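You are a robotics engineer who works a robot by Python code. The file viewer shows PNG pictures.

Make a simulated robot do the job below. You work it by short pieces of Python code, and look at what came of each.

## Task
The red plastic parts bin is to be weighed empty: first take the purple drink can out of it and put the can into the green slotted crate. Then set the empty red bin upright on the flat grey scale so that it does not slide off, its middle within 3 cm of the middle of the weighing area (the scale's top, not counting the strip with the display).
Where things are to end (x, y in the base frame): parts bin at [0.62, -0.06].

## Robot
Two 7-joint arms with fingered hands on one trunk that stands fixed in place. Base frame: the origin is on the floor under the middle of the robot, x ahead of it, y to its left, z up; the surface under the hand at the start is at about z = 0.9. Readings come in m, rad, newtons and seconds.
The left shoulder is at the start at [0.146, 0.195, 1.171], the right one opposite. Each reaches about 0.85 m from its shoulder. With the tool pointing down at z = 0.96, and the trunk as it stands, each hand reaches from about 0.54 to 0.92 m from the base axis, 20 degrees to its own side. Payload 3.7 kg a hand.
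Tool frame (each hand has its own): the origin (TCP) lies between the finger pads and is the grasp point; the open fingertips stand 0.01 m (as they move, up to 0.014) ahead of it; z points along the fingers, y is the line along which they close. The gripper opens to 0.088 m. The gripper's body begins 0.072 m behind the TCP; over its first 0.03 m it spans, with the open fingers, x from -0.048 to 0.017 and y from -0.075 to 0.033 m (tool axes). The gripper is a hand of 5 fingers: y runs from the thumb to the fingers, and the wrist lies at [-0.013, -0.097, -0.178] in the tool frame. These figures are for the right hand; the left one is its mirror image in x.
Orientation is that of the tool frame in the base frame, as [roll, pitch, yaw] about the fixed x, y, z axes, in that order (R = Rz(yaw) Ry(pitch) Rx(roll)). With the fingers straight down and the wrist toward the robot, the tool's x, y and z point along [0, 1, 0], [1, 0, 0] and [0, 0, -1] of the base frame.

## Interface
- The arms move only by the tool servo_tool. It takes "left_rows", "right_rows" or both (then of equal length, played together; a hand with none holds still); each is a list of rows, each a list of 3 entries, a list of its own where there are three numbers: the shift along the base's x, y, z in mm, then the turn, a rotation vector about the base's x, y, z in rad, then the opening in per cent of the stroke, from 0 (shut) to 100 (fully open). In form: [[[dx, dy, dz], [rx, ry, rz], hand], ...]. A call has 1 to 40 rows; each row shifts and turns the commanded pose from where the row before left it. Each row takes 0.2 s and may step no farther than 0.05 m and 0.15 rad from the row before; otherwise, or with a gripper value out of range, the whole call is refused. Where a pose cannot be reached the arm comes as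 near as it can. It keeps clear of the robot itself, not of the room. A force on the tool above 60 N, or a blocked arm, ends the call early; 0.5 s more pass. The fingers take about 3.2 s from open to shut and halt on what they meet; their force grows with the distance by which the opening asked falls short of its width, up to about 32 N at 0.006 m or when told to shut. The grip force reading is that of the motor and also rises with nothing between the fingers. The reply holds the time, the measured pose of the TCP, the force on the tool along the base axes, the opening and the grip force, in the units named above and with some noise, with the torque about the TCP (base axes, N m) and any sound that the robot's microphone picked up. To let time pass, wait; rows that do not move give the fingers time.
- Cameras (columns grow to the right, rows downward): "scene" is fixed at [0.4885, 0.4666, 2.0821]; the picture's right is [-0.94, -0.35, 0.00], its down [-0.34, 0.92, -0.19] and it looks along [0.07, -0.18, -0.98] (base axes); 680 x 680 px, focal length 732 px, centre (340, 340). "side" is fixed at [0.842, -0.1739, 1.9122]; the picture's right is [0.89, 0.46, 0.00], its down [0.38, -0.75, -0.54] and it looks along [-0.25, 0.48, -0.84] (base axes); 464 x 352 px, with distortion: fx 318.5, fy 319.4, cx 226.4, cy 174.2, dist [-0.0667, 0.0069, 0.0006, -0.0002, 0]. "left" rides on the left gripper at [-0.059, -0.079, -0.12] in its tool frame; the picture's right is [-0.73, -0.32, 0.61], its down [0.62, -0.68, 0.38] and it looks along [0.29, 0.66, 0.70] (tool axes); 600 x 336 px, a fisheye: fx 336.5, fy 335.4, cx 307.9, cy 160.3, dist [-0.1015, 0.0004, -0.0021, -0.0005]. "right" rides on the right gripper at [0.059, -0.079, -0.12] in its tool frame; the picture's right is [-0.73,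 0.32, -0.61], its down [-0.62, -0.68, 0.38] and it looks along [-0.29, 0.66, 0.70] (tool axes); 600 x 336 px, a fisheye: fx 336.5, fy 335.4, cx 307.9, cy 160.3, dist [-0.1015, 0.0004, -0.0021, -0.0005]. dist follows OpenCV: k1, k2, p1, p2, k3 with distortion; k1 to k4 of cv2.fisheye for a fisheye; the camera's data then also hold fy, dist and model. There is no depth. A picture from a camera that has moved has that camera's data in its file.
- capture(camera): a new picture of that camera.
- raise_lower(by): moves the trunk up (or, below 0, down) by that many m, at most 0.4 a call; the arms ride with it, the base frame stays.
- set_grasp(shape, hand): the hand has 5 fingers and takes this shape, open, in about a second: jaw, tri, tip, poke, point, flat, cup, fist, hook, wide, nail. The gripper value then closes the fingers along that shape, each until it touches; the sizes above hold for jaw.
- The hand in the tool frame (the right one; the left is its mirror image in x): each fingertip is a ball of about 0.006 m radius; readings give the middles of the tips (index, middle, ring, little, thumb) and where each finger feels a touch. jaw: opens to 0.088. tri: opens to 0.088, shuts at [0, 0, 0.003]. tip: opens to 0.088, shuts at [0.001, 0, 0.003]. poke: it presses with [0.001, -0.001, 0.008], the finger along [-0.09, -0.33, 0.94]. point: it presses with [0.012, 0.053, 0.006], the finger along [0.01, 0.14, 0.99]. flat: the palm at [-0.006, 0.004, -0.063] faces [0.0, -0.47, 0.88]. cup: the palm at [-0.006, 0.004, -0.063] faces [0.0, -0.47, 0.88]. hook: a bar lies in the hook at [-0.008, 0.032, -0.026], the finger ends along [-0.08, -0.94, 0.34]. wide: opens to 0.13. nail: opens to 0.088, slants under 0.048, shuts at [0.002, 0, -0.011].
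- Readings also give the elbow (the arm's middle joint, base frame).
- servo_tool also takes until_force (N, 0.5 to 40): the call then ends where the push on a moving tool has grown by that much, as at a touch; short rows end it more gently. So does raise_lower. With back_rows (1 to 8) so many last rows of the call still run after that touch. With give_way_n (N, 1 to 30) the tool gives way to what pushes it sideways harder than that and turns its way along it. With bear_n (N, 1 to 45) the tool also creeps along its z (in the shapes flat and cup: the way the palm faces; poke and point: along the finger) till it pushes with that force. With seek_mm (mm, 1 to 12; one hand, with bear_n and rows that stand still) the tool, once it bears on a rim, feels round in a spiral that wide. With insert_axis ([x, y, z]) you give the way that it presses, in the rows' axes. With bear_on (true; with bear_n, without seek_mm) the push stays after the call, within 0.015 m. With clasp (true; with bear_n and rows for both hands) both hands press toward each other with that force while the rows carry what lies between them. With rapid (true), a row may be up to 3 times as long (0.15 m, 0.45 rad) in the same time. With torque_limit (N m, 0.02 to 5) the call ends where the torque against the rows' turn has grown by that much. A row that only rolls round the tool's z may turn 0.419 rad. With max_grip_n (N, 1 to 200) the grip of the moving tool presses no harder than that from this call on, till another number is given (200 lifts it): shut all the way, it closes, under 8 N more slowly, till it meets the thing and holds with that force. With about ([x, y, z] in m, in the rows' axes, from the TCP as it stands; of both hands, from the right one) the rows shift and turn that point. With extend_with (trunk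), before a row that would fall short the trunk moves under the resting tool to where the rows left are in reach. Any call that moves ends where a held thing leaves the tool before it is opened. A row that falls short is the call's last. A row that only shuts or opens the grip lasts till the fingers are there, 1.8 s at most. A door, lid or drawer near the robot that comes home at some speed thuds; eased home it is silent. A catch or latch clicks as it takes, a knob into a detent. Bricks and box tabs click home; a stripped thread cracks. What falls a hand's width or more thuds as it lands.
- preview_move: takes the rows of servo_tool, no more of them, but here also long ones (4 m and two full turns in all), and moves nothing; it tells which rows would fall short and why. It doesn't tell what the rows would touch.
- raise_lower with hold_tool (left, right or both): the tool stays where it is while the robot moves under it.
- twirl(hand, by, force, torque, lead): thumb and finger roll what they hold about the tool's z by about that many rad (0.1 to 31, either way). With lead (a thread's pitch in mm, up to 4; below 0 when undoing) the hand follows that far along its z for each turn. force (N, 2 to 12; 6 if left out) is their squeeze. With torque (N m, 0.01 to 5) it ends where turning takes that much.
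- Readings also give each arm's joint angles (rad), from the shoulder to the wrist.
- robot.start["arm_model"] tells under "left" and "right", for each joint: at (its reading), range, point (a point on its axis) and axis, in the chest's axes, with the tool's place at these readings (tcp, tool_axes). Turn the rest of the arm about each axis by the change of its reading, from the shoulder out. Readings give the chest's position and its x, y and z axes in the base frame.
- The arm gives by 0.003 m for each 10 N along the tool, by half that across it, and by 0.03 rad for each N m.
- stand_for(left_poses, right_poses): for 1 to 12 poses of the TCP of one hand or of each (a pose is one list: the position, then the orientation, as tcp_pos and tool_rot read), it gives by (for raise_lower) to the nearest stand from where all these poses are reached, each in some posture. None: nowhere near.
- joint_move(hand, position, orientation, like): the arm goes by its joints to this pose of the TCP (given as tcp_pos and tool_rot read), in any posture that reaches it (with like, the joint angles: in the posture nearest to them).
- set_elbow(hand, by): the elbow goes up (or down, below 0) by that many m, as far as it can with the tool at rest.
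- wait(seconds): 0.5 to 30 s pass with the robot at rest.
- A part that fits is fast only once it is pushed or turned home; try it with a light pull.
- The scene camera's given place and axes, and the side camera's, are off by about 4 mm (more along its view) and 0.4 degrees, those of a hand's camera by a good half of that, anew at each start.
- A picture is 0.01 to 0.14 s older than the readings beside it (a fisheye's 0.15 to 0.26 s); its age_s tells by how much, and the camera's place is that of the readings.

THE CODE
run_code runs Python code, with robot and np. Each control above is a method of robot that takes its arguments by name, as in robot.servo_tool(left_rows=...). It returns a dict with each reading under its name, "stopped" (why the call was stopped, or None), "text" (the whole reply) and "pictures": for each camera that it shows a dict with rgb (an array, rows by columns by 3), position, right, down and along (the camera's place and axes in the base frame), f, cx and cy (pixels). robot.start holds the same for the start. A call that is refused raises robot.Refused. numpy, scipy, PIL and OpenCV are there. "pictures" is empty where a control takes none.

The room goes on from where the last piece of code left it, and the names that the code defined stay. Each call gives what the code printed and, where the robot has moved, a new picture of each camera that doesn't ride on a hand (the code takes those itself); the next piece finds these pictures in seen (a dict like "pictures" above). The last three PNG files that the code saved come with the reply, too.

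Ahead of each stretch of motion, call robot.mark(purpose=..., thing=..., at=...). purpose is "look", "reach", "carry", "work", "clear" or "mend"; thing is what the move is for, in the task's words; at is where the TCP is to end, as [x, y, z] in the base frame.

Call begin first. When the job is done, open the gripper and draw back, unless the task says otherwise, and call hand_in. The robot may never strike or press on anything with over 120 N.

Request:
begin()

```text
The code runs in /workdir/runs/start0.
time: 0.0
left_tcp_pos: [0.4507, 0.3872, 1.304]
left_tool_rot: [-3.141, 0.0, 1.571]
left_ft_force: [-0.1, -0.6, -0.5]
left_ft_torque: [0.01, 0.01, -0.03]
left_opening: 0.0877
left_grip_force: 0.1
left_shape: jaw
left_fingertips: [[-0.0047, 0.049, 0.0017], [0.009, 0.0499, 0.003], [0.0226, 0.05, -0.0004], [0.0356, 0.0481, -0.0158], [-0.0001, -0.0494, 0.0014]]
left_joint angles: [2.248, 1.34, -0.841, 1.88, 1.642, -2.011, 0.531]
left_elbow: [0.2323, 0.5156, 1.2213]
right_tcp_pos: [0.5969, -0.0071, 1.2736]
right_tool_rot: [-3.14, 0.0, 1.573]
right_ft_force: [0.3, -0.4, 0.6]
right_ft_torque: [0.01, -0.01, 0.02]
right_opening: 0.0878
right_grip_force: 0.0
right_shape: jaw
right_fingertips: [[0.0051, 0.0487, 0.0023], [-0.0085, 0.0503, 0.0032], [-0.0231, 0.0507, 0.0005], [-0.0365, 0.0478, -0.0162], [-0.0005, -0.0501, 0.0001]]
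right_joint angles: [2.21, 0.316, -1.084, 1.62, -1.894, 1.946, -1.979]
right_elbow: [0.4505, -0.2729, 1.2853]
trunk travel left (down, up): [-0.192, 0.223]
chest position: [0.127, 0.0002, 1.1772]
chest axes: [[0.9465, -0.0004, -0.3228], [0.0004, 1.0, 0.0], [0.3228, -0.0001, 0.9465]]
at 0 s; pictures: scene, side
```

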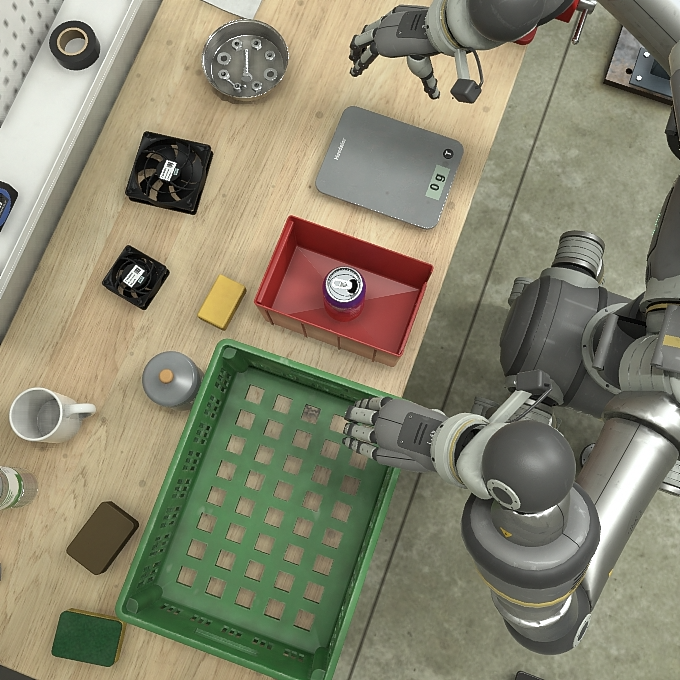

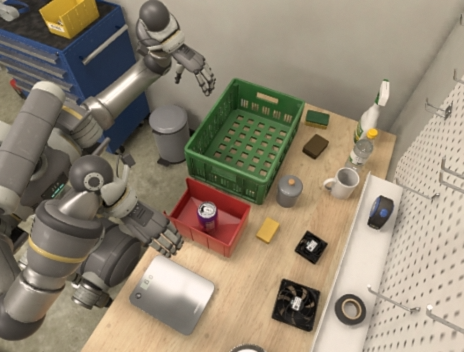

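```python
from PIL import Image
import cv2
print(robot.start.keys())
P=robot.start['pictures']
for k,v in P.items():
    print(k,{a:(b if a!='rgb' else b.shape) for a,b in v.items()})
print(robot.start['arm_model'])
def crop(pic,box,s,name):
    im=Image.fromarray(pic['rgb'] if isinstance(pic,dict) else pic).crop(box)
    im=im.resize((im.width*s,im.height*s),Image.BICUBIC); im.save(name)
crop(P['scene'],(240,190,460,390),5,'a.png')
crop(P['side'],(115,160,275,345),6,'b.png')
crop(P['scene'],(300,90,480,240),6,'c.png')
```

```text
dict_keys(['stopped', 'text', 'time', 'left_tcp_pos', 'left_tool_rot', 'left_ft_force', 'left_ft_torque', 'left_opening', 'left_grip_force', 'left_shape', 'left_fingertips', 'left_joint angles', 'left_elbow', 'right_tcp_pos', 'right_tool_rot', 'right_ft_force', 'right_ft_torque', 'right_opening', 'right_grip_force', 'right_shape', 'right_fingertips', 'right_joint angles', 'right_elbow', 'trunk travel left (down, up)', 'chest position', 'chest axes', 'pictures', 'arm_model'])
scene {'position': array([0.4885, 0.4666, 2.0821]), 'right': array([-0.9363, -0.3512,  0.    ]), 'down': array([-0.3447,  0.9188, -0.1925]), 'along': array([ 0.0676, -0.1802, -0.9813]), 'f': 732.5, 'cx': 340.0, 'cy': 340.0, 'age_s': 0.121, 'rgb': (680, 680, 3)}
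right {'position': array([0.5189, 0.052 , 1.393 ]), 'right': array([ 0.3229, -0.7267,  0.6064]), 'down': array([-0.6825, -0.6227, -0.3827]), 'along': array([ 0.6557, -0.2902, -0.6969]), 'f': 336.5, 'cx': 307.9, 'cy': 160.3, 'fy': 335.4, 'dist': array([-0.1015,  0.0004, -0.0021, -0.0005]), 'model': 'fisheye', 'age_s': 0.199, 'rgb': (336, 600, 3)}
left {'position': array([0.3712, 0.3272, 1.425 ]), 'right': array([-0.3244, -0.7255, -0.607 ]), 'down': array([-0.6805,  0.6247, -0.3829]), 'along': array([ 0.657 ,  0.2889, -0.6963]), 'f': 336.5, 'cx': 307.9, 'cy': 160.3, 'fy': 335.4, 'dist': array([-0.1015,  0.0004, -0.0021, -0.0005]), 'model': 'fisheye', 'age_s': 0.239, 'rgb': (336, 600, 3)}
side {'position': array([ 0.842 , -0.1739,  1.9122]), 'right': array([0.8902, 0.4556, 0.    ]), 'down': array([ 0.3834, -0.7492, -0.5401]), 'along': array([-0.2461,  0.4808, -0.8416]), 'f': 318.5, 'cx': 226.4, 'cy': 174.2, 'fy': 319.4, 'dist': array([-0.0667,  0.0069,  0.0006, -0.0002,  0.    ]), 'model': 'radial', 'age_s': 0.102, 'rgb': (352, 464, 3)}
{'left': {'at': [2.24781, 1.34024, -0.84073, 1.87972, 1.64305, -2.0101, 0.53006], 'range': [[-1.15192, 2.96706], [-0.40143, 2.56563], [-2.56563, 2.56563], [0.03491, 2.51327], [-2.86234, 2.86234], [-2.00713, 2.00713], [-3.00197, 3.00197]], 'point': [[0.02, 0.125, 0.0], [0.02, 0.195, 0.0], [0.0378, 0.2922, 0.0143], [0.0837, 0.5139, 0.0769], [0.0986, 0.4951, 0.1768], [0.1167, 0.3994, 0.3616], [0.1622, 0.3994, 0.3307]], 'axis': [[0.0, -1.0, 0.0], [-0.6265, 0.0, 0.7794], [-0.1781, -0.9735, -0.1431], [0.9729, -0.1524, -0.174], [-0.0865, 0.4581, -0.8847], [-0.2841, -0.8625, -0.4188], [-0.8274, -0.0001, 0.5616]], 'slides': [False, False, False, False, False, False, False], 'tcp': [0.2658, 0.3869, 0.2246], 'tool_axes': [[0.0002, 1.0, 0.0005], [0.9464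, -0.0004, 0.3229], [0.3229, 0.0004, -0.9464]]}, 'right': {'at': [2.20889, 0.3166, -1.08298, 1.62001, -1.89403, 1.94639, -1.97903], 'range': [[-1.15192, 2.96706], [-0.40143, 2.56563], [-2.56563, 2.56563], [0.03491, 2.51327], [-2.86234, 2.86234], [-2.00713, 2.00713], [-3.00197, 3.00197]], 'point': [[0.02, -0.125, 0.0], [0.02, -0.195, 0.0], [0.0962, -0.2261, 0.0565], [0.2723, -0.2735, 0.2046], [0.2857, -0.1976, 0.2727], [0.2657, -0.0193, 0.3796], [0.3112, -0.0193, 0.3487]], 'axis': [[0.0, -1.0, 0.0], [0.5957, 0.0, -0.8032], [0.7633, -0.3114, 0.5661], [-0.6434, -0.4453, 0.6226], [-0.0956, 0.8538, 0.5118], [-0.5158, 0.3973, -0.7591], [0.8271, -0.0001, -0.5621]], 'slides': [False, False, False, False, False, False, False], 'tcp': [0.4147, -0.0067, 0.2425], 'tool_axes': [[0.0003, 1.0, 0.0002], [0.9466, -0.0003, 0.3223], [0.3223, 0.0001, -0.9466]]}}
at 0 s; pictures: a.png, b.png, c.png
```

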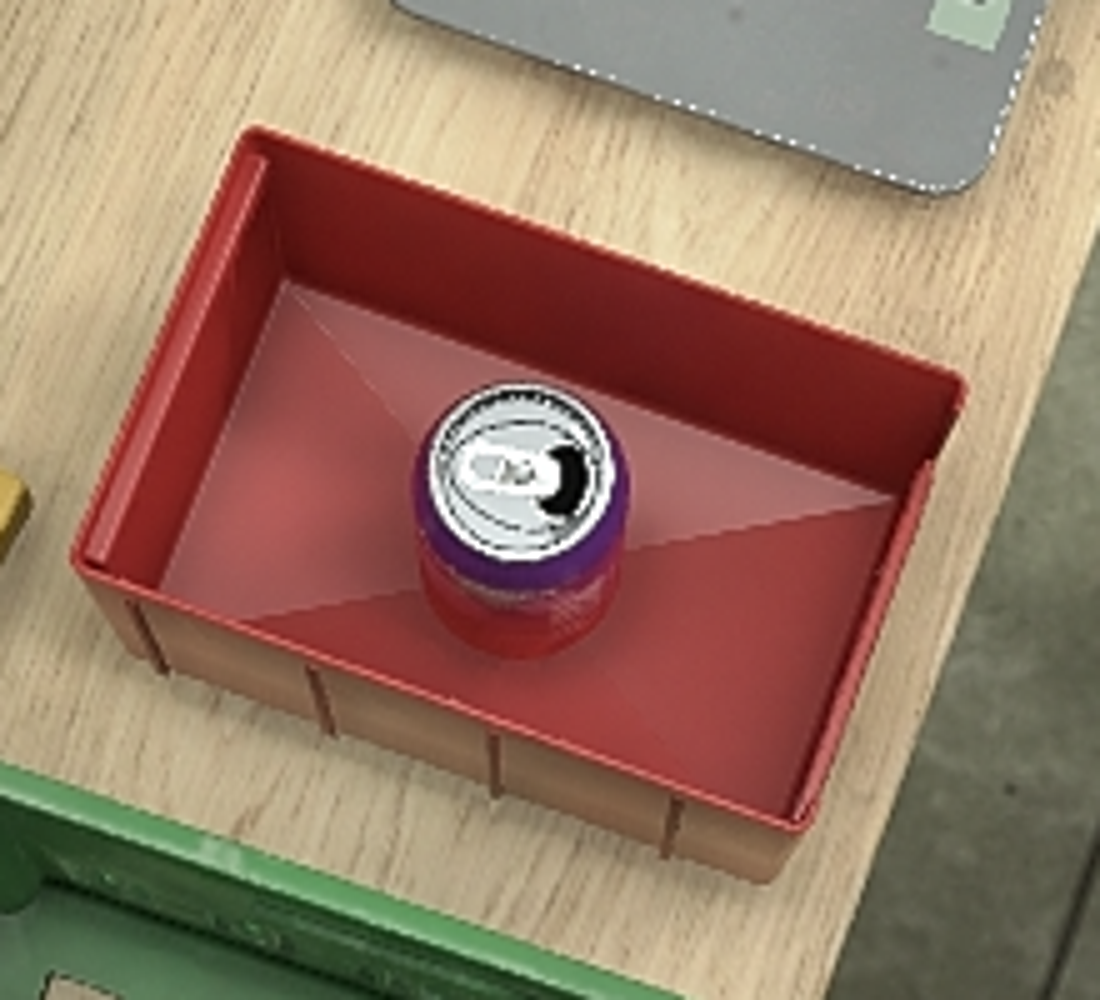

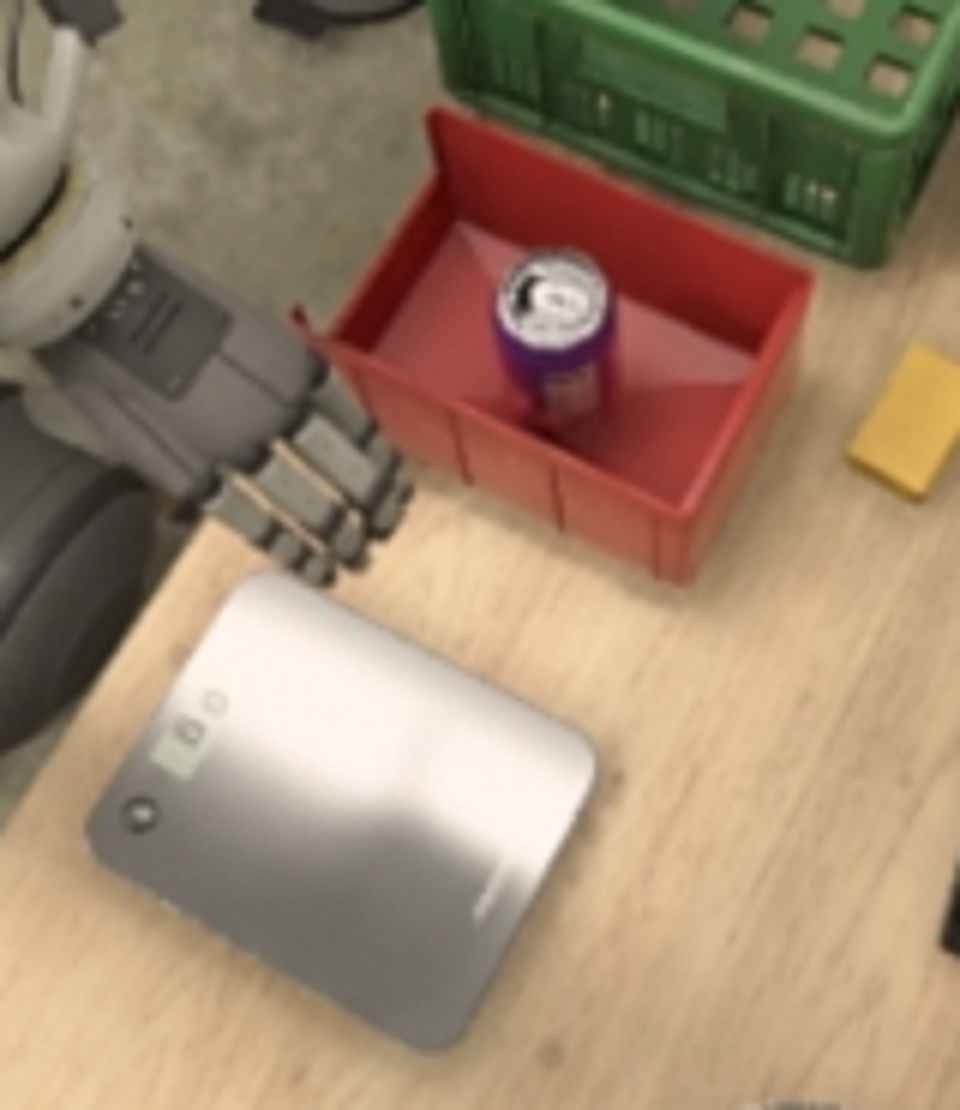

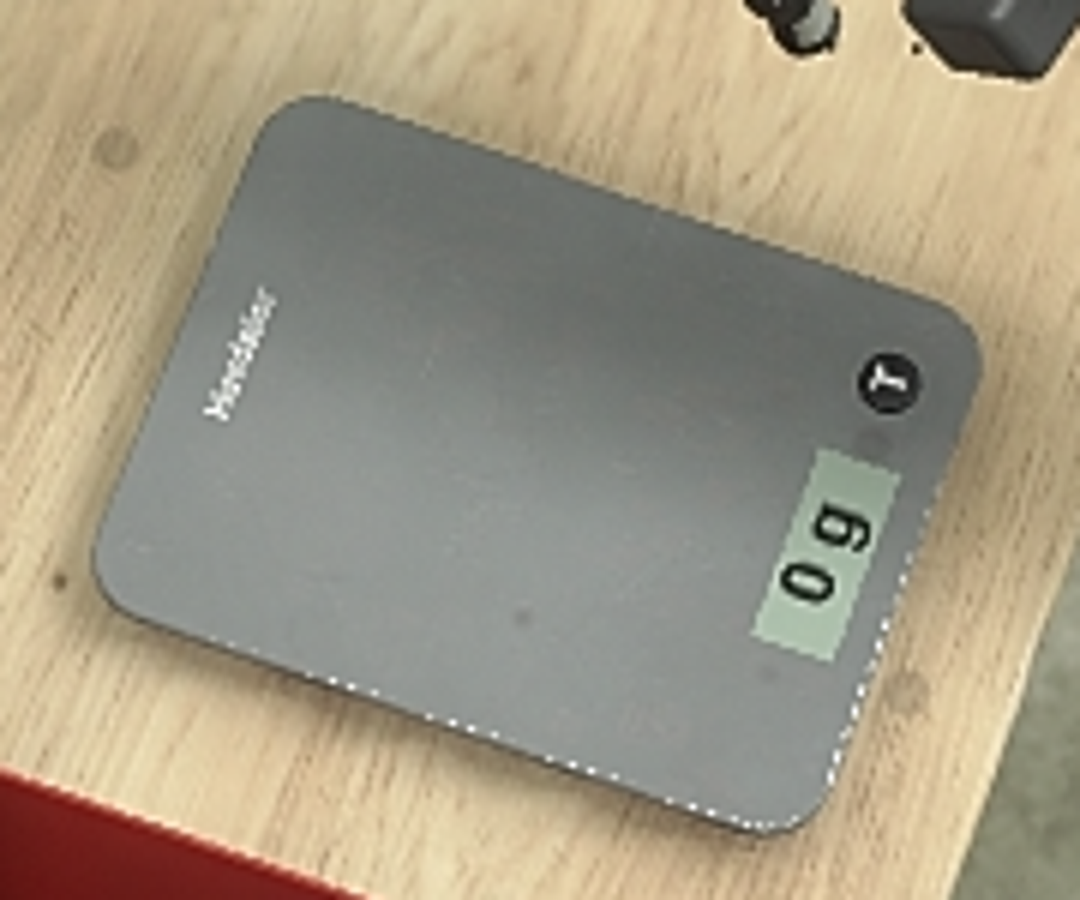

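```python
def ray(p,uv):
    u,v=uv
    K=np.array([[p['f'],0,p['cx']],[0,p.get('fy',p['f']),p['cy']],[0,0,1.]])
    pt=np.array([[[u,v]]],float)
    if p.get('model')=='fisheye': x,y=cv2.fisheye.undistortPoints(pt,K,np.array(p['dist'],float))[0,0]
    elif 'dist' in p: x,y=cv2.undistortPoints(pt,K,np.array(p['dist'],float))[0,0]
    else: x,y=(u-p['cx'])/p['f'],(v-p['cy'])/p['f']
    d=x*np.array(p['right'])+y*np.array(p['down'])+np.array(p['along'])
    return np.array(p['position']),d/np.linalg.norm(d)
def proj(p,X):
    X=np.atleast_2d(np.array(X,float))-np.array(p['position'])
    C=np.stack([X@np.array(p['right']),X@np.array(p['down']),X@np.array(p['along'])],1)
    K=np.array([[p['f'],0,p['cx']],[0,p.get('fy',p['f']),p['cy']],[0,0,1.]])
    if p.get('model')=='fisheye': return cv2.fisheye.projectPoints(C[None],np.zeros(3),np.zeros(3),K,np.array(p['dist'],float))[0][0]
    return cv2.projectPoints(C,np.zeros(3),np.zeros(3),K,np.array(p.get('dist',np.zeros(5)),float))[0][:,0]
def atz(p,uv,z):
    o,d=ray(p,uv); return o+d*(z-o[2])/d[2]
def tri(*obs):
    A=np.zeros((3,3));b=np.zeros(3);R=[]
    for p,uv in obs:
        o,d=ray(p,uv);M=np.eye(3)-np.outer(d,d);A+=M;b+=M@o;R.append((o,M))
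    X=np.linalg.solve(A,b)
    return X.round(4),[round(float(np.linalg.norm(M@(X-o))),4) for o,M in R]
np.set_printoptions(precision=4,suppress=True)
sa=lambda x,y:(240+x/5-.5,190+y/5-.5)
sb=lambda x,y:(115+x/6-.5,160+y/6-.5)
sc=lambda x,y:(300+x/6-.5,90+y/6-.5)
S,D=P['scene'],P['side']
print('can top',tri((S,sa(522,471)),(D,sb(553,299))))
print('bin far right top',tri((S,sa(250,128)),(D,sb(682,517))))
print('bin far left top',tri((S,sa(74,562)),(D,sb(812,275))))
print('bin near left top',tri((S,sa(803,830)),(D,sb(432,110))))
print('bin near right top',tri((S,sa(965,380)),(D,sb(294,317))))
print('bin far right bottom',atz(D,sb(686,585),0.9))
print('bin near left bottom',atz(S,sa(768,884),0.9))
print('T',tri((S,sc(889,383)),(D,sb(141,814))))
print('logo',tri((S,sc(240,353)),(D,sb(497,880))))
for uv in [(222,341),(118,612),(330,690),(405,402)]: print(atz(S,uv,1.02))
Image.fromarray(P['left']['rgb']).resize((1200,672),Image.BICUBIC).save('a.png')
Image.fromarray(P['right']['rgb']).resize((1200,672),Image.BICUBIC).save('b.png')
crop(D,(170,65,330,215),6,'c.png')
```

```text
can top (array([0.5864, 0.1904, 1.0247]), [0.0005, 0.0005])
bin far right top (array([0.7002, 0.1174, 1.0246]), [0.0013, 0.0013])
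bin far left top (array([0.7004, 0.2633, 1.0263]), [0.0002, 0.0002])
bin near left top (array([0.4707, 0.2625, 1.0212]), [0.0001, 0.0001])
bin near right top (array([0.4729, 0.1189, 1.0277]), [0.0017, 0.0017])
bin far right bottom [0.6983 0.1242 0.9   ]
bin near left bottom [0.4734 0.2601 0.9   ]
T (array([ 0.5113, -0.1131,  0.9215]), [0.0007, 0.0007])
logo (array([ 0.686 , -0.0573,  0.9219]), [0.0001, 0.0001])
[0.7243 0.3342 1.02  ]
[0.7138 0.7364 1.02  ]
[0.4051 0.7275 1.02  ]
[0.441  0.3244 1.02  ]
at 0 s; pictures: a.png, b.png, c.png
```

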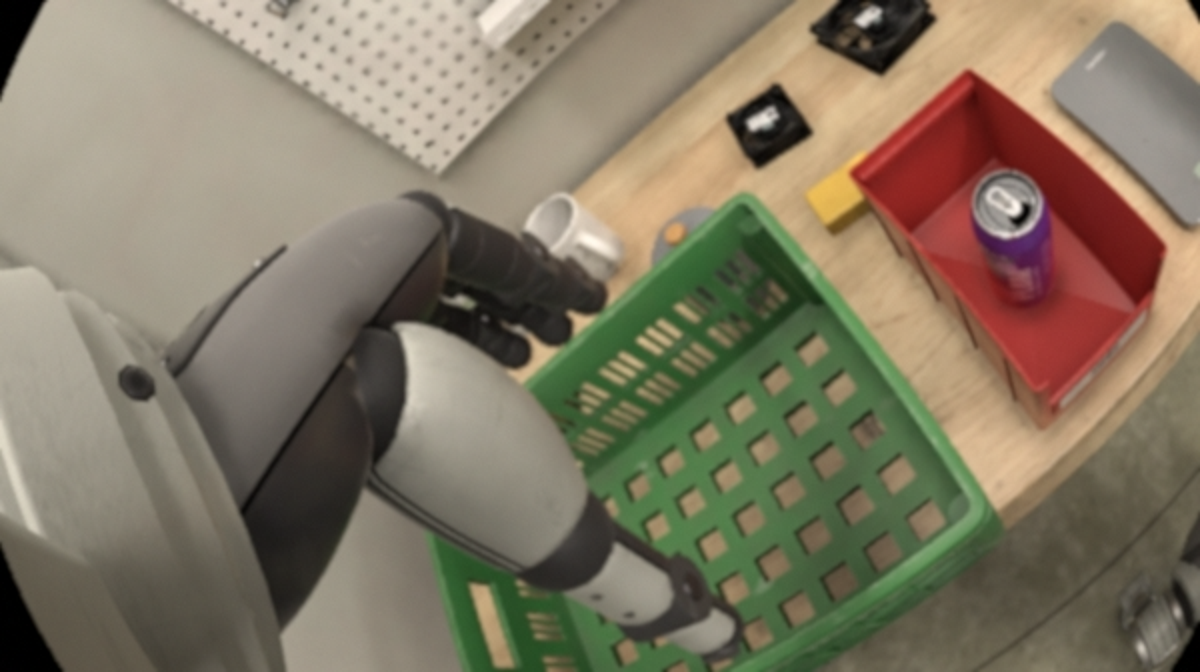

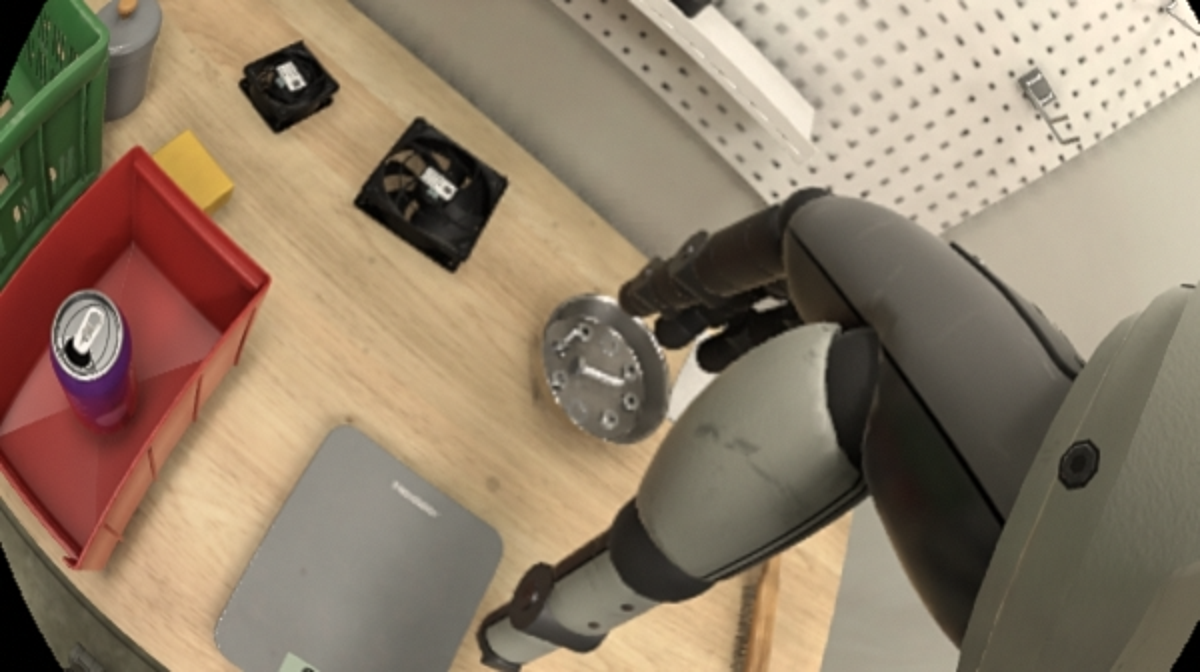

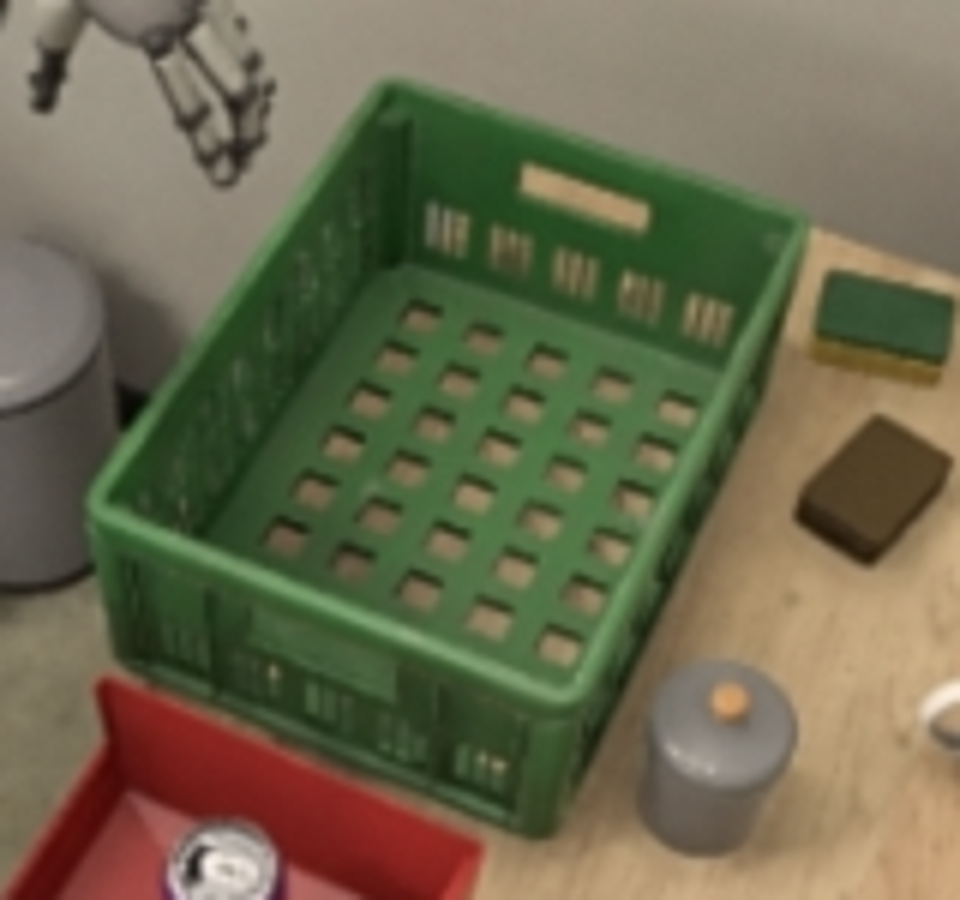

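```python
L,Rr=P['left'],P['right']
h=lambda x,y:(x/2-.5,y/2-.5)
sd=lambda x,y:(170+x/6-.5,65+y/6-.5)
print('can top',tri((S,sa(522,471)),(D,sb(553,299)),(L,h(1007,203)),(Rr,h(88,335))))
print('bin far right top',tri((S,sa(250,128)),(D,sb(682,517)),(L,h(970,72)),(Rr,h(270,279))))
print('bin far left top',tri((S,sa(74,562)),(D,sb(812,275)),(L,h(852,175)),(Rr,h(138,147))))
print('bin near right top',tri((S,sa(965,380)),(D,sb(294,317)),(L,h(1165,247))))
print('crate far right top',tri((S,(224,343)),(D,sd(574,698)),(L,h(746,198))))
print('crate far left top',tri((S,(120,611)),(D,sd(802,220))))
print('crate near right top',tri((L,h(982,512)),(D,sd(96,505))))
print('can width',np.linalg.norm(atz(S,sa(412,490),1.008)-atz(S,sa(631,490),1.008)), 'lid',np.linalg.norm(atz(S,sa(429,471),1.024)-atz(S,sa(616,471),1.024)))
for n,uv in dict(r1=(400,113),r2=(900,285),n1=(960,440),n2=(845,750),l1=(700,815),l2=(200,642),f1=(120,490),f2=(235,190),d1=(820,448),d2=(752,635)).items(): print(n,atz(S,sc(*uv),0.922))
crop(S,(110,330,420,680),3,'a.png')
crop(L,(410,20,600,230),5,'b.png')
crop(Rr,(0,60,160,300),5,'c.png')
```

```text
can top (array([0.5886, 0.1901, 1.0264]), [0.0028, 0.0013, 0.0036, 0.0027])
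bin far right top (array([0.7016, 0.1181, 1.0258]), [0.0005, 0.003, 0.0029, 0.0019])
bin far left top (array([0.7018, 0.2624, 1.0264]), [0.0015, 0.0017, 0.0015, 0.0033])
bin near right top (array([0.4745, 0.12  , 1.0286]), [0.0035, 0.0006, 0.0035])
crate far right top (array([0.7125, 0.3407, 1.0708]), [0.0034, 0.0017, 0.0022])
crate far left top (array([0.7023, 0.722 , 1.0707]), [0.0012, 0.0012])
crate near right top (array([0.4308, 0.3342, 1.0721]), [0.0008, 0.0008])
can width 0.06638327228482775 lid 0.05589676147005582
r1 [ 0.669  -0.1426  0.922 ]
r2 [ 0.5175 -0.1426  0.922 ]
n1 [ 0.4863 -0.104   0.922 ]
n2 [ 0.4866 -0.0053  0.922 ]
l1 [0.518  0.0269 0.922 ]
l2 [0.6659 0.028  0.922 ]
f1 [ 0.703  -0.0066  0.922 ]
f2 [ 0.7049 -0.1036  0.922 ]
d1 [ 0.5225 -0.0878  0.922 ]
d2 [ 0.522  -0.0282  0.922 ]
at 0 s; pictures: a.png, b.png, c.png
```

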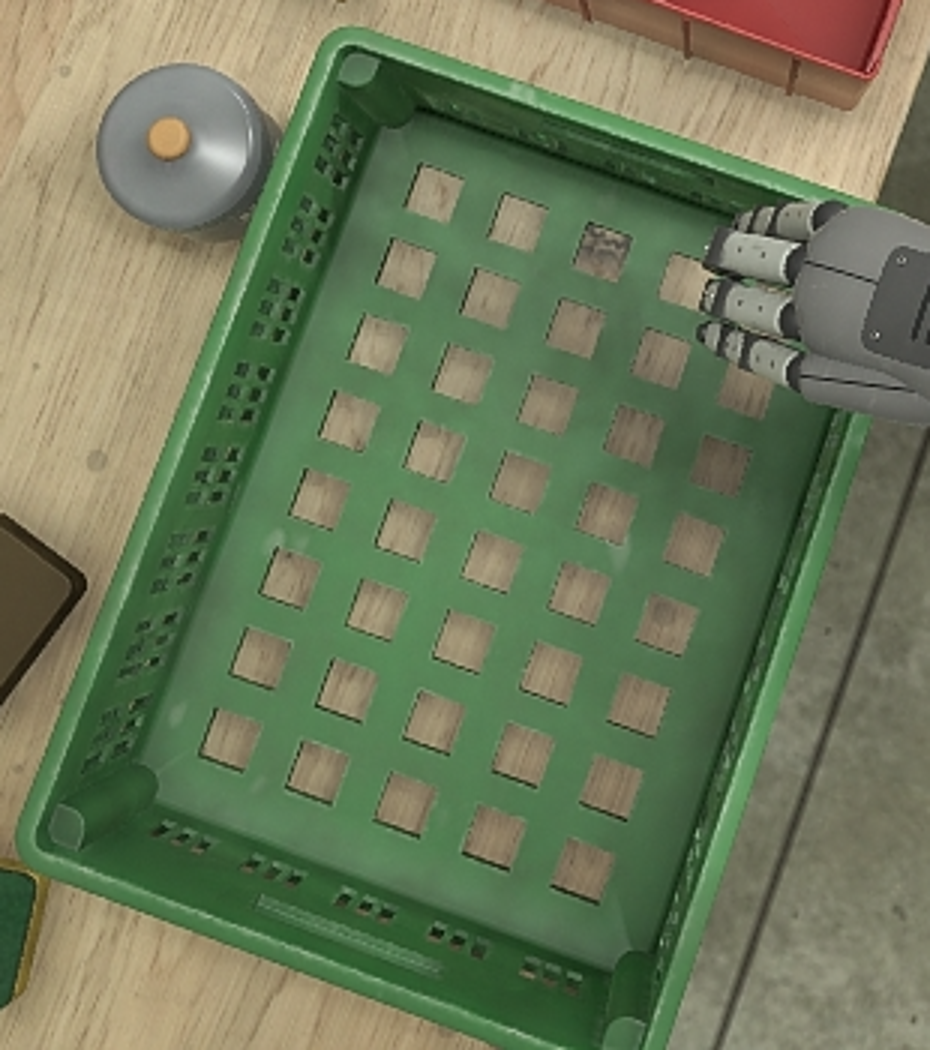

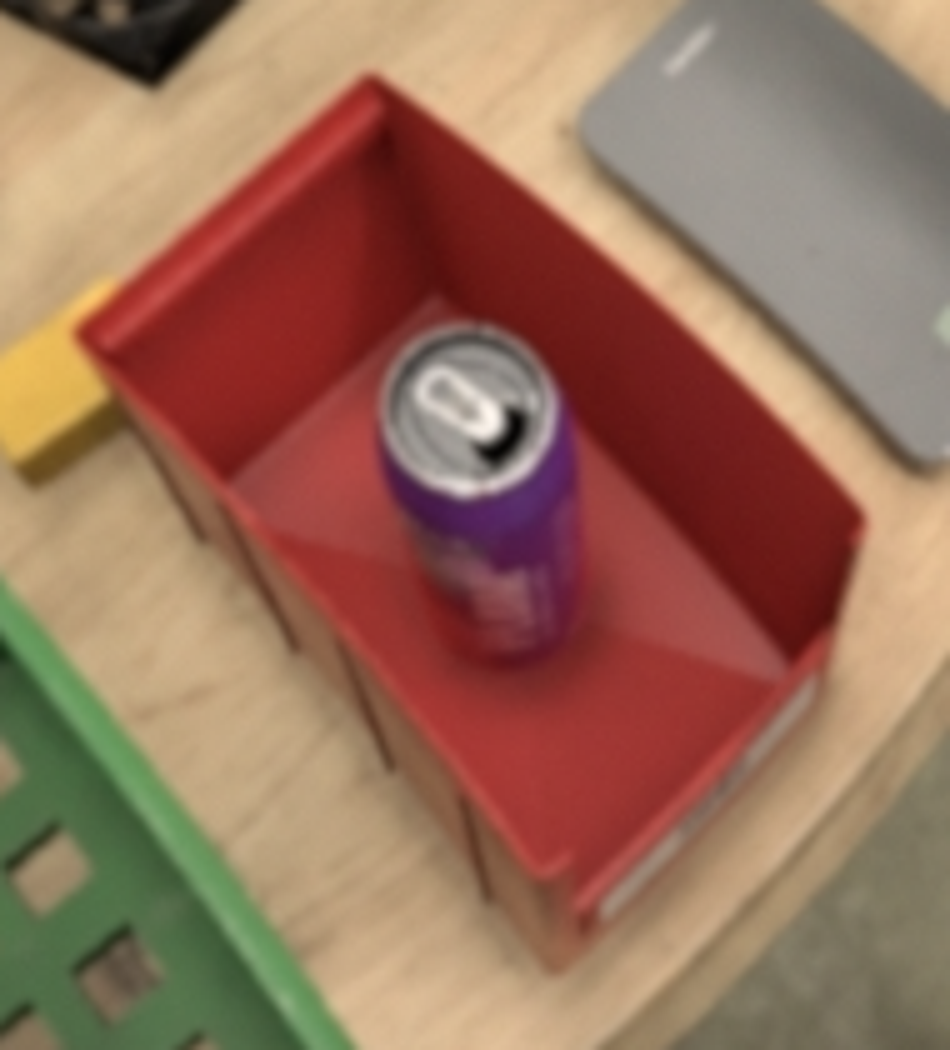

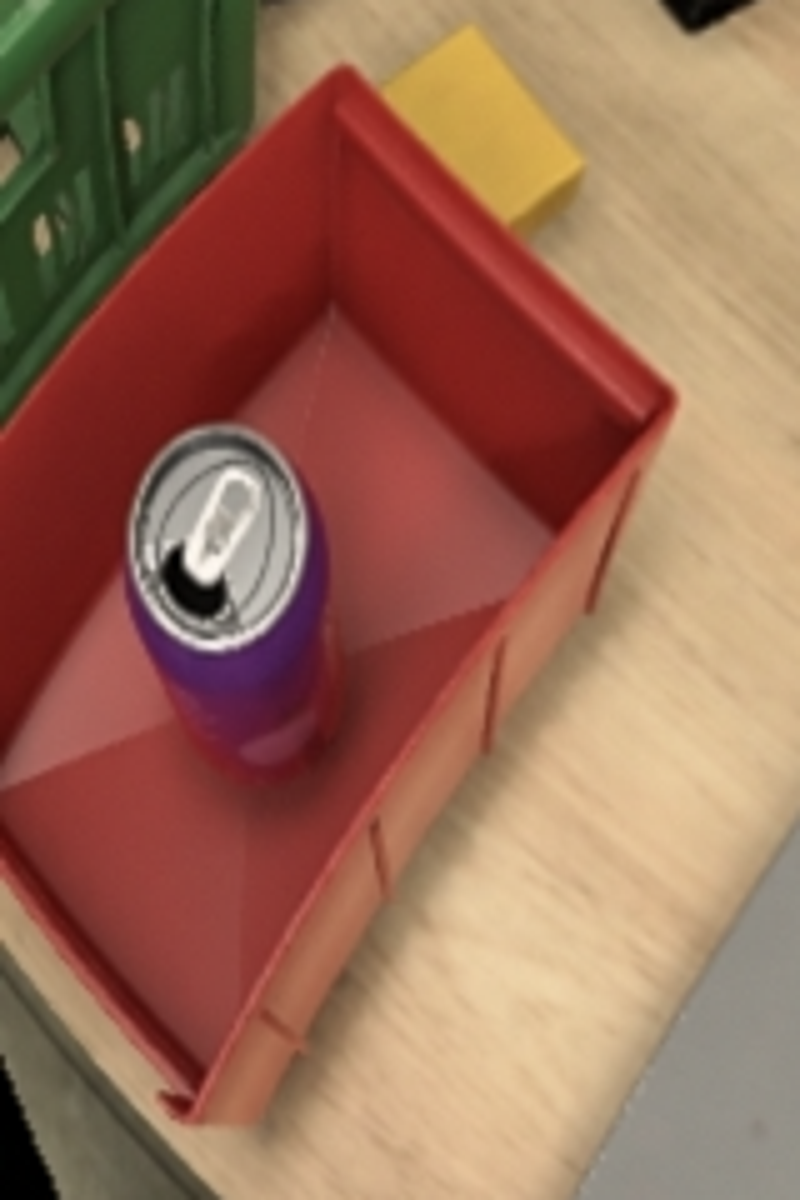

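```python
from scipy.spatial.transform import Rotation as Ro, Slerp
from scipy.interpolate import BSpline
def RM(rpy): return Ro.from_euler('xyz',rpy)
R0=Ro.from_matrix(np.array([[0,1,0],[1,0,0],[0,0,-1.]]).T)
def curve(pts,n):
    pts=np.array(pts,float);k=min(2,len(pts)-1)
    t=np.r_[np.zeros(k),np.linspace(0,1,len(pts)-k+1),np.ones(k)]
    c=BSpline(t,pts,k)(np.linspace(0,1,600));s=np.r_[0,np.cumsum(np.linalg.norm(np.diff(c,axis=0),axis=1))]
    u=np.linspace(0,1,n+1);e=(1-np.cos(np.pi*u))/2
    return np.stack([np.interp(e*s[-1],s,c[:,i]) for i in range(3)],1),e
def mkrows(pts,Ra,Rb,n,g0,g1=None,turn=(0,1)):
    p,e=curve(pts,n);g1=g0 if g1 is None else g1
    u=np.clip((np.linspace(0,1,n+1)-turn[0])/(turn[1]-turn[0]),0,1);w=(1-np.cos(np.pi*u))/2
    rv=(Rb*Ra.inv()).as_rotvec()
    rows=[[((p[i+1]-p[i])*1000).tolist(),(rv*(w[i+1]-w[i])).tolist(),float(g0+(g1-g0)*(i+1)/n)] for i in range(n)]
    assert max(np.linalg.norm(r[0]) for r in rows)<50 and max(np.linalg.norm(r[1]) for r in rows)<.15
    return rows
def show(r,hand):
    print('stopped:',r['stopped'])
    print('\n'.join(l for l in r['text'].split('\n') if not l.startswith('right' if hand=='left' else 'left')))
for uv in [(575,327),(548,403),(520,481),(492,560)]: print(atz(S,(110+uv[0]/3-.5,330+uv[1]/3-.5),0.905))
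st=robot.start
pl=np.array(st['left_tcp_pos'])
r1=mkrows([pl,[0.588,0.188,1.22],[0.588,0.188,1.075]],RM(st['left_tool_rot']),R0,14,100)
r2=mkrows([[0.588,0.188,1.075],[0.588,0.188,0.997]],R0,R0,4,100)
r3=mkrows([[0.588,0.188,0.997],[0.588,0.188,1.21],[0.58,0.33,1.21],[0.57,0.46,1.21],[0.57,0.46,1.0]],R0,R0,22,100)
pv=robot.preview_move(left_rows=r1+r2+r3);print(pv)
Rg=Ro.from_rotvec([0.2,0,0])*Ro.from_rotvec([0,0,np.pi/2])*R0
Rp=Ro.from_rotvec([0,0,-np.pi/2])*Rg
print(Rg.as_matrix().T,Rp.as_matrix().T)
pr=np.array(st['right_tcp_pos'])
q1=mkrows([pr,[0.59,0.12,1.17],[0.59,0.12,1.0]],RM(st['right_tool_rot']),Rg,18,100,50)
q2=mkrows([[0.59,0.12,1.0],[0.59,0.12,1.08],[0.548,-0.06,1.08],[0.548,-0.06,1.022]],Rg,Rp,20,50)
print(robot.preview_move(right_rows=q1+q2))
```

```text
[0.5713 0.4222 0.905 ]
[0.5703 0.4644 0.905 ]
[0.5694 0.5071 0.905 ]
[0.5683 0.5498 0.905 ]
{'stopped': None, 'text': 'every row is in reach\nleft fingertips at the last pose, as now bent (base frame): [[0.619, 0.455, 0.998], [0.62, 0.469, 0.997], [0.62, 0.483, 1.0], [0.618, 0.496, 1.016], [0.52, 0.46, 0.999]]', 'every row is in reach': '', 'left fingertips at the last pose, as now bent (base frame)': [[0.619, 0.455, 0.998], [0.62, 0.469, 0.997], [0.62, 0.483, 1.0], [0.618, 0.496, 1.016], [0.52, 0.46, 0.999]], 'pictures': {}}
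[[-1.      0.      0.    ]
 [ 0.      0.9801  0.1987]
 [ 0.      0.1987 -0.9801]] [[ 0.      1.      0.    ]
 [ 0.9801 -0.      0.1987]
 [ 0.1987 -0.     -0.9801]]
{'stopped': None, 'text': 'right hand would fall short: row 13, 14, 15, 16, 17 (row 13: joint 7 at its end (1 is at the shoulder); short by 0.011 m and 0.052 rad; another posture of the arm reaches the last pose; with extend_with the robot looks for a place from which the rows are in reach)\nright fingertips at the last pose, as now bent (base frame): [[0.597, -0.055, 1.029], [0.598, -0.069, 1.029], [0.598, -0.083, 1.031], [0.592, -0.096, 1.047], [0.5, -0.06, 1.011]]', 'right hand would fall short': 'row 13, 14, 15, 16, 17 (row 13: joint 7 at its end (1 is at the shoulder); short by 0.011 m and 0.052 rad; another posture of the arm reaches the last pose; with extend_with the robot looks for a place from which the rows are in reach)', 'right fingertips at the last pose, as now bent (base frame)': [[0.597, -0.055, 1.029], [0.598, -0.069, 1.029], [0.598, -0.083, 1.031], [0.592, -0.096, 1.047], [0.5, -0.06, 1.011]], 'pictures': {}}
at 0 s; pictures: scene, side
```

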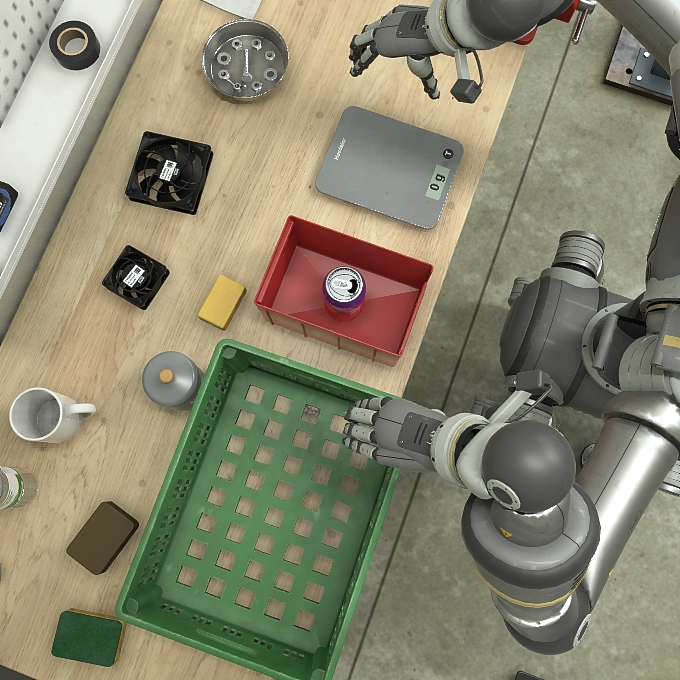

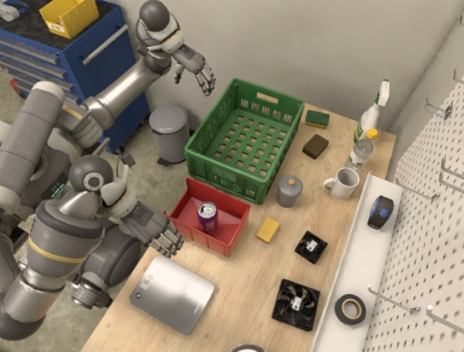

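```python
AM=robot.start['arm_model']
def fk(hand,q,rd=st):
    m=AM[hand];R=np.eye(3);t=np.zeros(3);pts=[];ax=[]
    for i in range(7):
        p=np.array(m['point'][i]);a=np.array(m['axis'][i]);a=a/np.linalg.norm(a)
        pts.append(R@p+t);ax.append(R@a)
        Ri=Ro.from_rotvec(a*(q[i]-m['at'][i])).as_matrix()
        t=t+R@(p-Ri@p);R=R@Ri
    C=np.array(rd['chest axes']).T;c=np.array(rd['chest position'])
    return C@(R@np.array(m['tcp'])+t)+c, C@R@np.array(m['tool_axes']).T, np.array(pts)@C.T+c, np.array(ax)@C.T
def ik(hand,q,p,Rt,rd=st):
    q=np.array(q,float);rg=np.array(AM[hand]['range'])
    for _ in range(60):
        x,R,pts,ax=fk(hand,q,rd)
        e=np.r_[p-x,(Rt*Ro.from_matrix(R).inv()).as_rotvec()*.3]
        if np.linalg.norm(e)<1e-4:break
        J=np.vstack([np.cross(ax,x-pts).T,ax.T*.3])
        q=np.clip(q+J.T@np.linalg.solve(J@J.T+1e-4*np.eye(6),e),rg[:,0],rg[:,1])
    return q,np.linalg.norm(e),pts
def sim(hand,rows,rd=st,every=3):
    q=rd[hand+'_joint angles'];p=np.array(rd[hand+'_tcp_pos']);R=RM(rd[hand+'_tool_rot'])
    for i,r in enumerate(rows):
        p=p+np.array(r[0])/1000;R=Ro.from_rotvec(r[1])*R
        q,e,pts=ik(hand,q,p,R,rd)
        if i%every==0 or i==len(rows)-1: print(i,p.round(3),q.round(2),round(e,4),'elb',pts[3].round(3),'wr',pts[5].round(3))
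sim('left',r1+r2+r3,every=3)
sim('right',q1+q2,every=3)
for hand in('left','right'): print(fk(hand,st[hand+'_joint angles'])[2])
```

```text
0 [0.453 0.384 1.303] [ 2.24  1.34 -0.84  1.89  1.64 -2.01  0.54] 0.0 elb [0.233 0.514 1.223] wr [0.356 0.396 1.48 ]
3 [0.486 0.336 1.28 ] [ 2.19  1.26 -0.89  1.96  1.6  -1.93  0.67] 0.0 elb [0.26  0.505 1.225] wr [0.389 0.348 1.457]
6 [0.541 0.257 1.224] [ 2.08  1.1  -0.99  2.05  1.46 -1.81  0.88] 0.0 elb [0.313 0.48  1.219] wr [0.444 0.269 1.402]
9 [0.58  0.199 1.14 ] [ 1.93  0.99 -1.11  2.11  1.26 -1.67  1.03] 0.0 elb [0.35  0.459 1.191] wr [0.483 0.212 1.318]
12 [0.588 0.188 1.079] [ 1.82  1.   -1.18  2.16  1.13 -1.58  1.08] 0.0 elb [0.35  0.46  1.166] wr [0.491 0.201 1.257]
15 [0.588 0.188 1.036] [ 1.73  1.02 -1.23  2.19  1.03 -1.5   1.12] 0.0 elb [0.344 0.464 1.148] wr [0.491 0.201 1.214]
18 [0.588 0.188 1.   ] [ 1.67  1.03 -1.27  2.2   0.94 -1.44  1.14] 0.0 elb [0.339 0.465 1.134] wr [0.491 0.201 1.178]
21 [0.588 0.189 1.046] [ 1.75  1.02 -1.22  2.18  1.05 -1.52  1.11] 0.0 elb [0.344 0.464 1.152] wr [0.491 0.202 1.224]
24 [0.587 0.2   1.137] [ 1.93  0.99 -1.12  2.09  1.25 -1.66  1.01] 0.0 elb [0.352 0.458 1.189] wr [0.49  0.213 1.315]
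27 [0.583 0.28  1.21 ] [ 2.04  1.1  -1.03  1.93  1.39 -1.72  0.75] 0.0 elb [0.317 0.48  1.21 ] wr [0.486 0.293 1.388]
30 [0.574 0.41  1.207] [ 1.99  1.33 -1.    1.76  1.45 -1.63  0.39] 0.0 elb [0.249 0.512 1.197] wr [0.477 0.422 1.385]
33 [0.57  0.454 1.106] [ 1.78  1.53 -1.1   1.82  1.46 -1.29  0.3 ] 0.0 elb [0.189 0.526 1.179] wr [0.474 0.467 1.284]
36 [0.57  0.46  1.028] [ 1.65  1.59 -1.22  1.86  1.41 -1.05  0.32] 0.0 elb [0.171 0.528 1.175] wr [0.473 0.472 1.206]
39 [0.57 0.46 1.  ] [ 1.61  1.59 -1.26  1.87  1.38 -0.97  0.34] 0.0 elb [0.17  0.529 1.173] wr [0.473 0.473 1.178]
0 [ 0.597 -0.005  1.272] [ 2.21  0.32 -1.08  1.63 -1.89  1.94 -1.99] 0.0 elb [ 0.451 -0.274  1.282] wr [ 0.5   -0.019  1.45 ]
3 [0.595 0.02  1.249] [ 2.14  0.31 -1.07  1.68 -1.9   1.83 -2.07] 0.0 elb [ 0.458 -0.273  1.263] wr [ 0.5   -0.014  1.425]
6 [0.593 0.063 1.198] [ 2.    0.31 -1.07  1.76 -1.92  1.61 -2.28] 0.0 elb [ 0.468 -0.272  1.217] wr [ 0.509 -0.007  1.369]
9 [0.591 0.099 1.127] [ 1.81  0.32 -1.09  1.78 -1.9   1.34 -2.65] 0.0 elb [ 0.47  -0.275  1.155] wr [ 0.536 -0.006  1.291]
12 [0.59  0.116 1.056] [ 1.82  0.38 -1.35  1.71 -1.61  0.96 -3.  ] 0.0331 elb [ 0.465 -0.292  1.153] wr [ 0.571 -0.008  1.215]
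15 [0.59  0.12  1.009] [ 1.6   0.31 -1.17  1.59 -1.57  1.08 -3.  ] 0.1551 elb [ 0.46  -0.271  1.085] wr [ 0.6   -0.008  1.167]
18 [0.59  0.12  1.002] [ 1.56  0.29 -1.14  1.57 -1.57  1.11 -3.  ] 0.1751 elb [ 0.458 -0.266  1.074] wr [ 0.605 -0.008  1.16 ]
21 [0.589 0.117 1.025] [ 1.72  0.38 -1.31  1.67 -1.57  0.95 -3.  ] 0.1013 elb [ 0.462 -0.29   1.121] wr [ 0.583 -0.012  1.181]
24 [0.584 0.093 1.063] [ 1.94  0.49 -1.47  1.86 -1.74  0.85 -2.83] 0.0 elb [ 0.453 -0.325  1.186] wr [ 0.541 -0.03   1.218]
27 [0.571 0.038 1.08 ] [ 2.01  0.62 -1.49  2.1  -2.01  1.03 -2.3 ] 0.0 elb [ 0.431 -0.365  1.206] wr [ 0.488 -0.063  1.235]
30 [ 0.557 -0.02   1.074] [ 2.03  0.72 -1.51  2.28 -2.18  1.28 -1.9 ] 0.0 elb [ 0.413 -0.392  1.209] wr [ 0.444 -0.085  1.229]
33 [ 0.549 -0.055  1.046] [ 2.    0.73 -1.56  2.37 -2.31  1.51 -1.63] 0.0 elb [ 0.412 -0.395  1.198] wr [ 0.422 -0.087  1.201]
36 [ 0.548 -0.06   1.024] [ 1.96  0.69 -1.6   2.37 -2.37  1.63 -1.48] 0.0 elb [ 0.422 -0.382  1.187] wr [ 0.418 -0.074  1.179]
37 [ 0.548 -0.06   1.022] [ 1.96  0.68 -1.61  2.37 -2.38  1.63 -1.47] 0.0 elb [ 0.423 -0.381  1.186] wr [ 0.418 -0.073  1.177]
[[0.146  0.1252 1.1707]
 [0.146  0.1952 1.1707]
 [0.1675 0.2924 1.1785]
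 [0.2313 0.514  1.223 ]
 [0.2777 0.4952 1.3127]
 [0.3544 0.3994 1.4818]
 [0.3875 0.3994 1.4378]]
[[ 0.1459 -0.1248  1.1707]
 [ 0.1459 -0.1948  1.1707]
 [ 0.2362 -0.2259  1.1997]
 [ 0.4506 -0.2732  1.2833]
 [ 0.4852 -0.1973  1.3434]
 [ 0.5007 -0.0188  1.4508]
 [ 0.5339 -0.0189  1.4069]]
at 0 s; pictures: none, as the robot has not moved
```

```python
robot.mark(purpose="reach",thing="purple drink can",at=[0.588,0.187,0.997])
r1=mkrows([pl,[0.588,0.187,1.22],[0.588,0.187,1.065]],RM(st['left_tool_rot']),R0,14,100)
r=robot.servo_tool(left_rows=r1);show(r,'left')
L1=robot.capture(camera='left')['pictures']['left']
Image.fromarray(L1['rgb']).resize((1200,672),Image.BICUBIC).save('a.png')
```

```text
stopped: None
time: 3.1
left_tcp_pos: [0.5871, 0.1867, 1.0651]
left_tool_rot: [-3.141, 0.0, 1.569]
left_ft_force: [0.3, -0.4, 0.0]
left_ft_torque: [0.03, 0.01, -0.01]
left_opening: 0.0877
left_grip_force: 0.0
left_shape: jaw
left_fingertips: [[-0.0047, 0.049, 0.0017], [0.009, 0.0499, 0.003], [0.0226, 0.05, -0.0004], [0.0356, 0.0481, -0.0158], [-0.0001, -0.0494, 0.0014]]
left_joint angles: [1.778, 0.998, -1.19, 2.168, 1.089, -1.555, 1.093]
left_elbow: [0.3502, 0.462, 1.1586]
left joints allow a turn about the tool's z of: [3.84, -2.269]
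trunk travel left (down, up): [-0.192, 0.223]
chest position: [0.1266, 0.0003, 1.1777]
chest axes: [[0.947, 0.0, -0.3213], [0.0, 1.0, -0.0001], [0.3213, 0.0001, 0.947]]
at 3 s; pictures: scene, side, a.png
```

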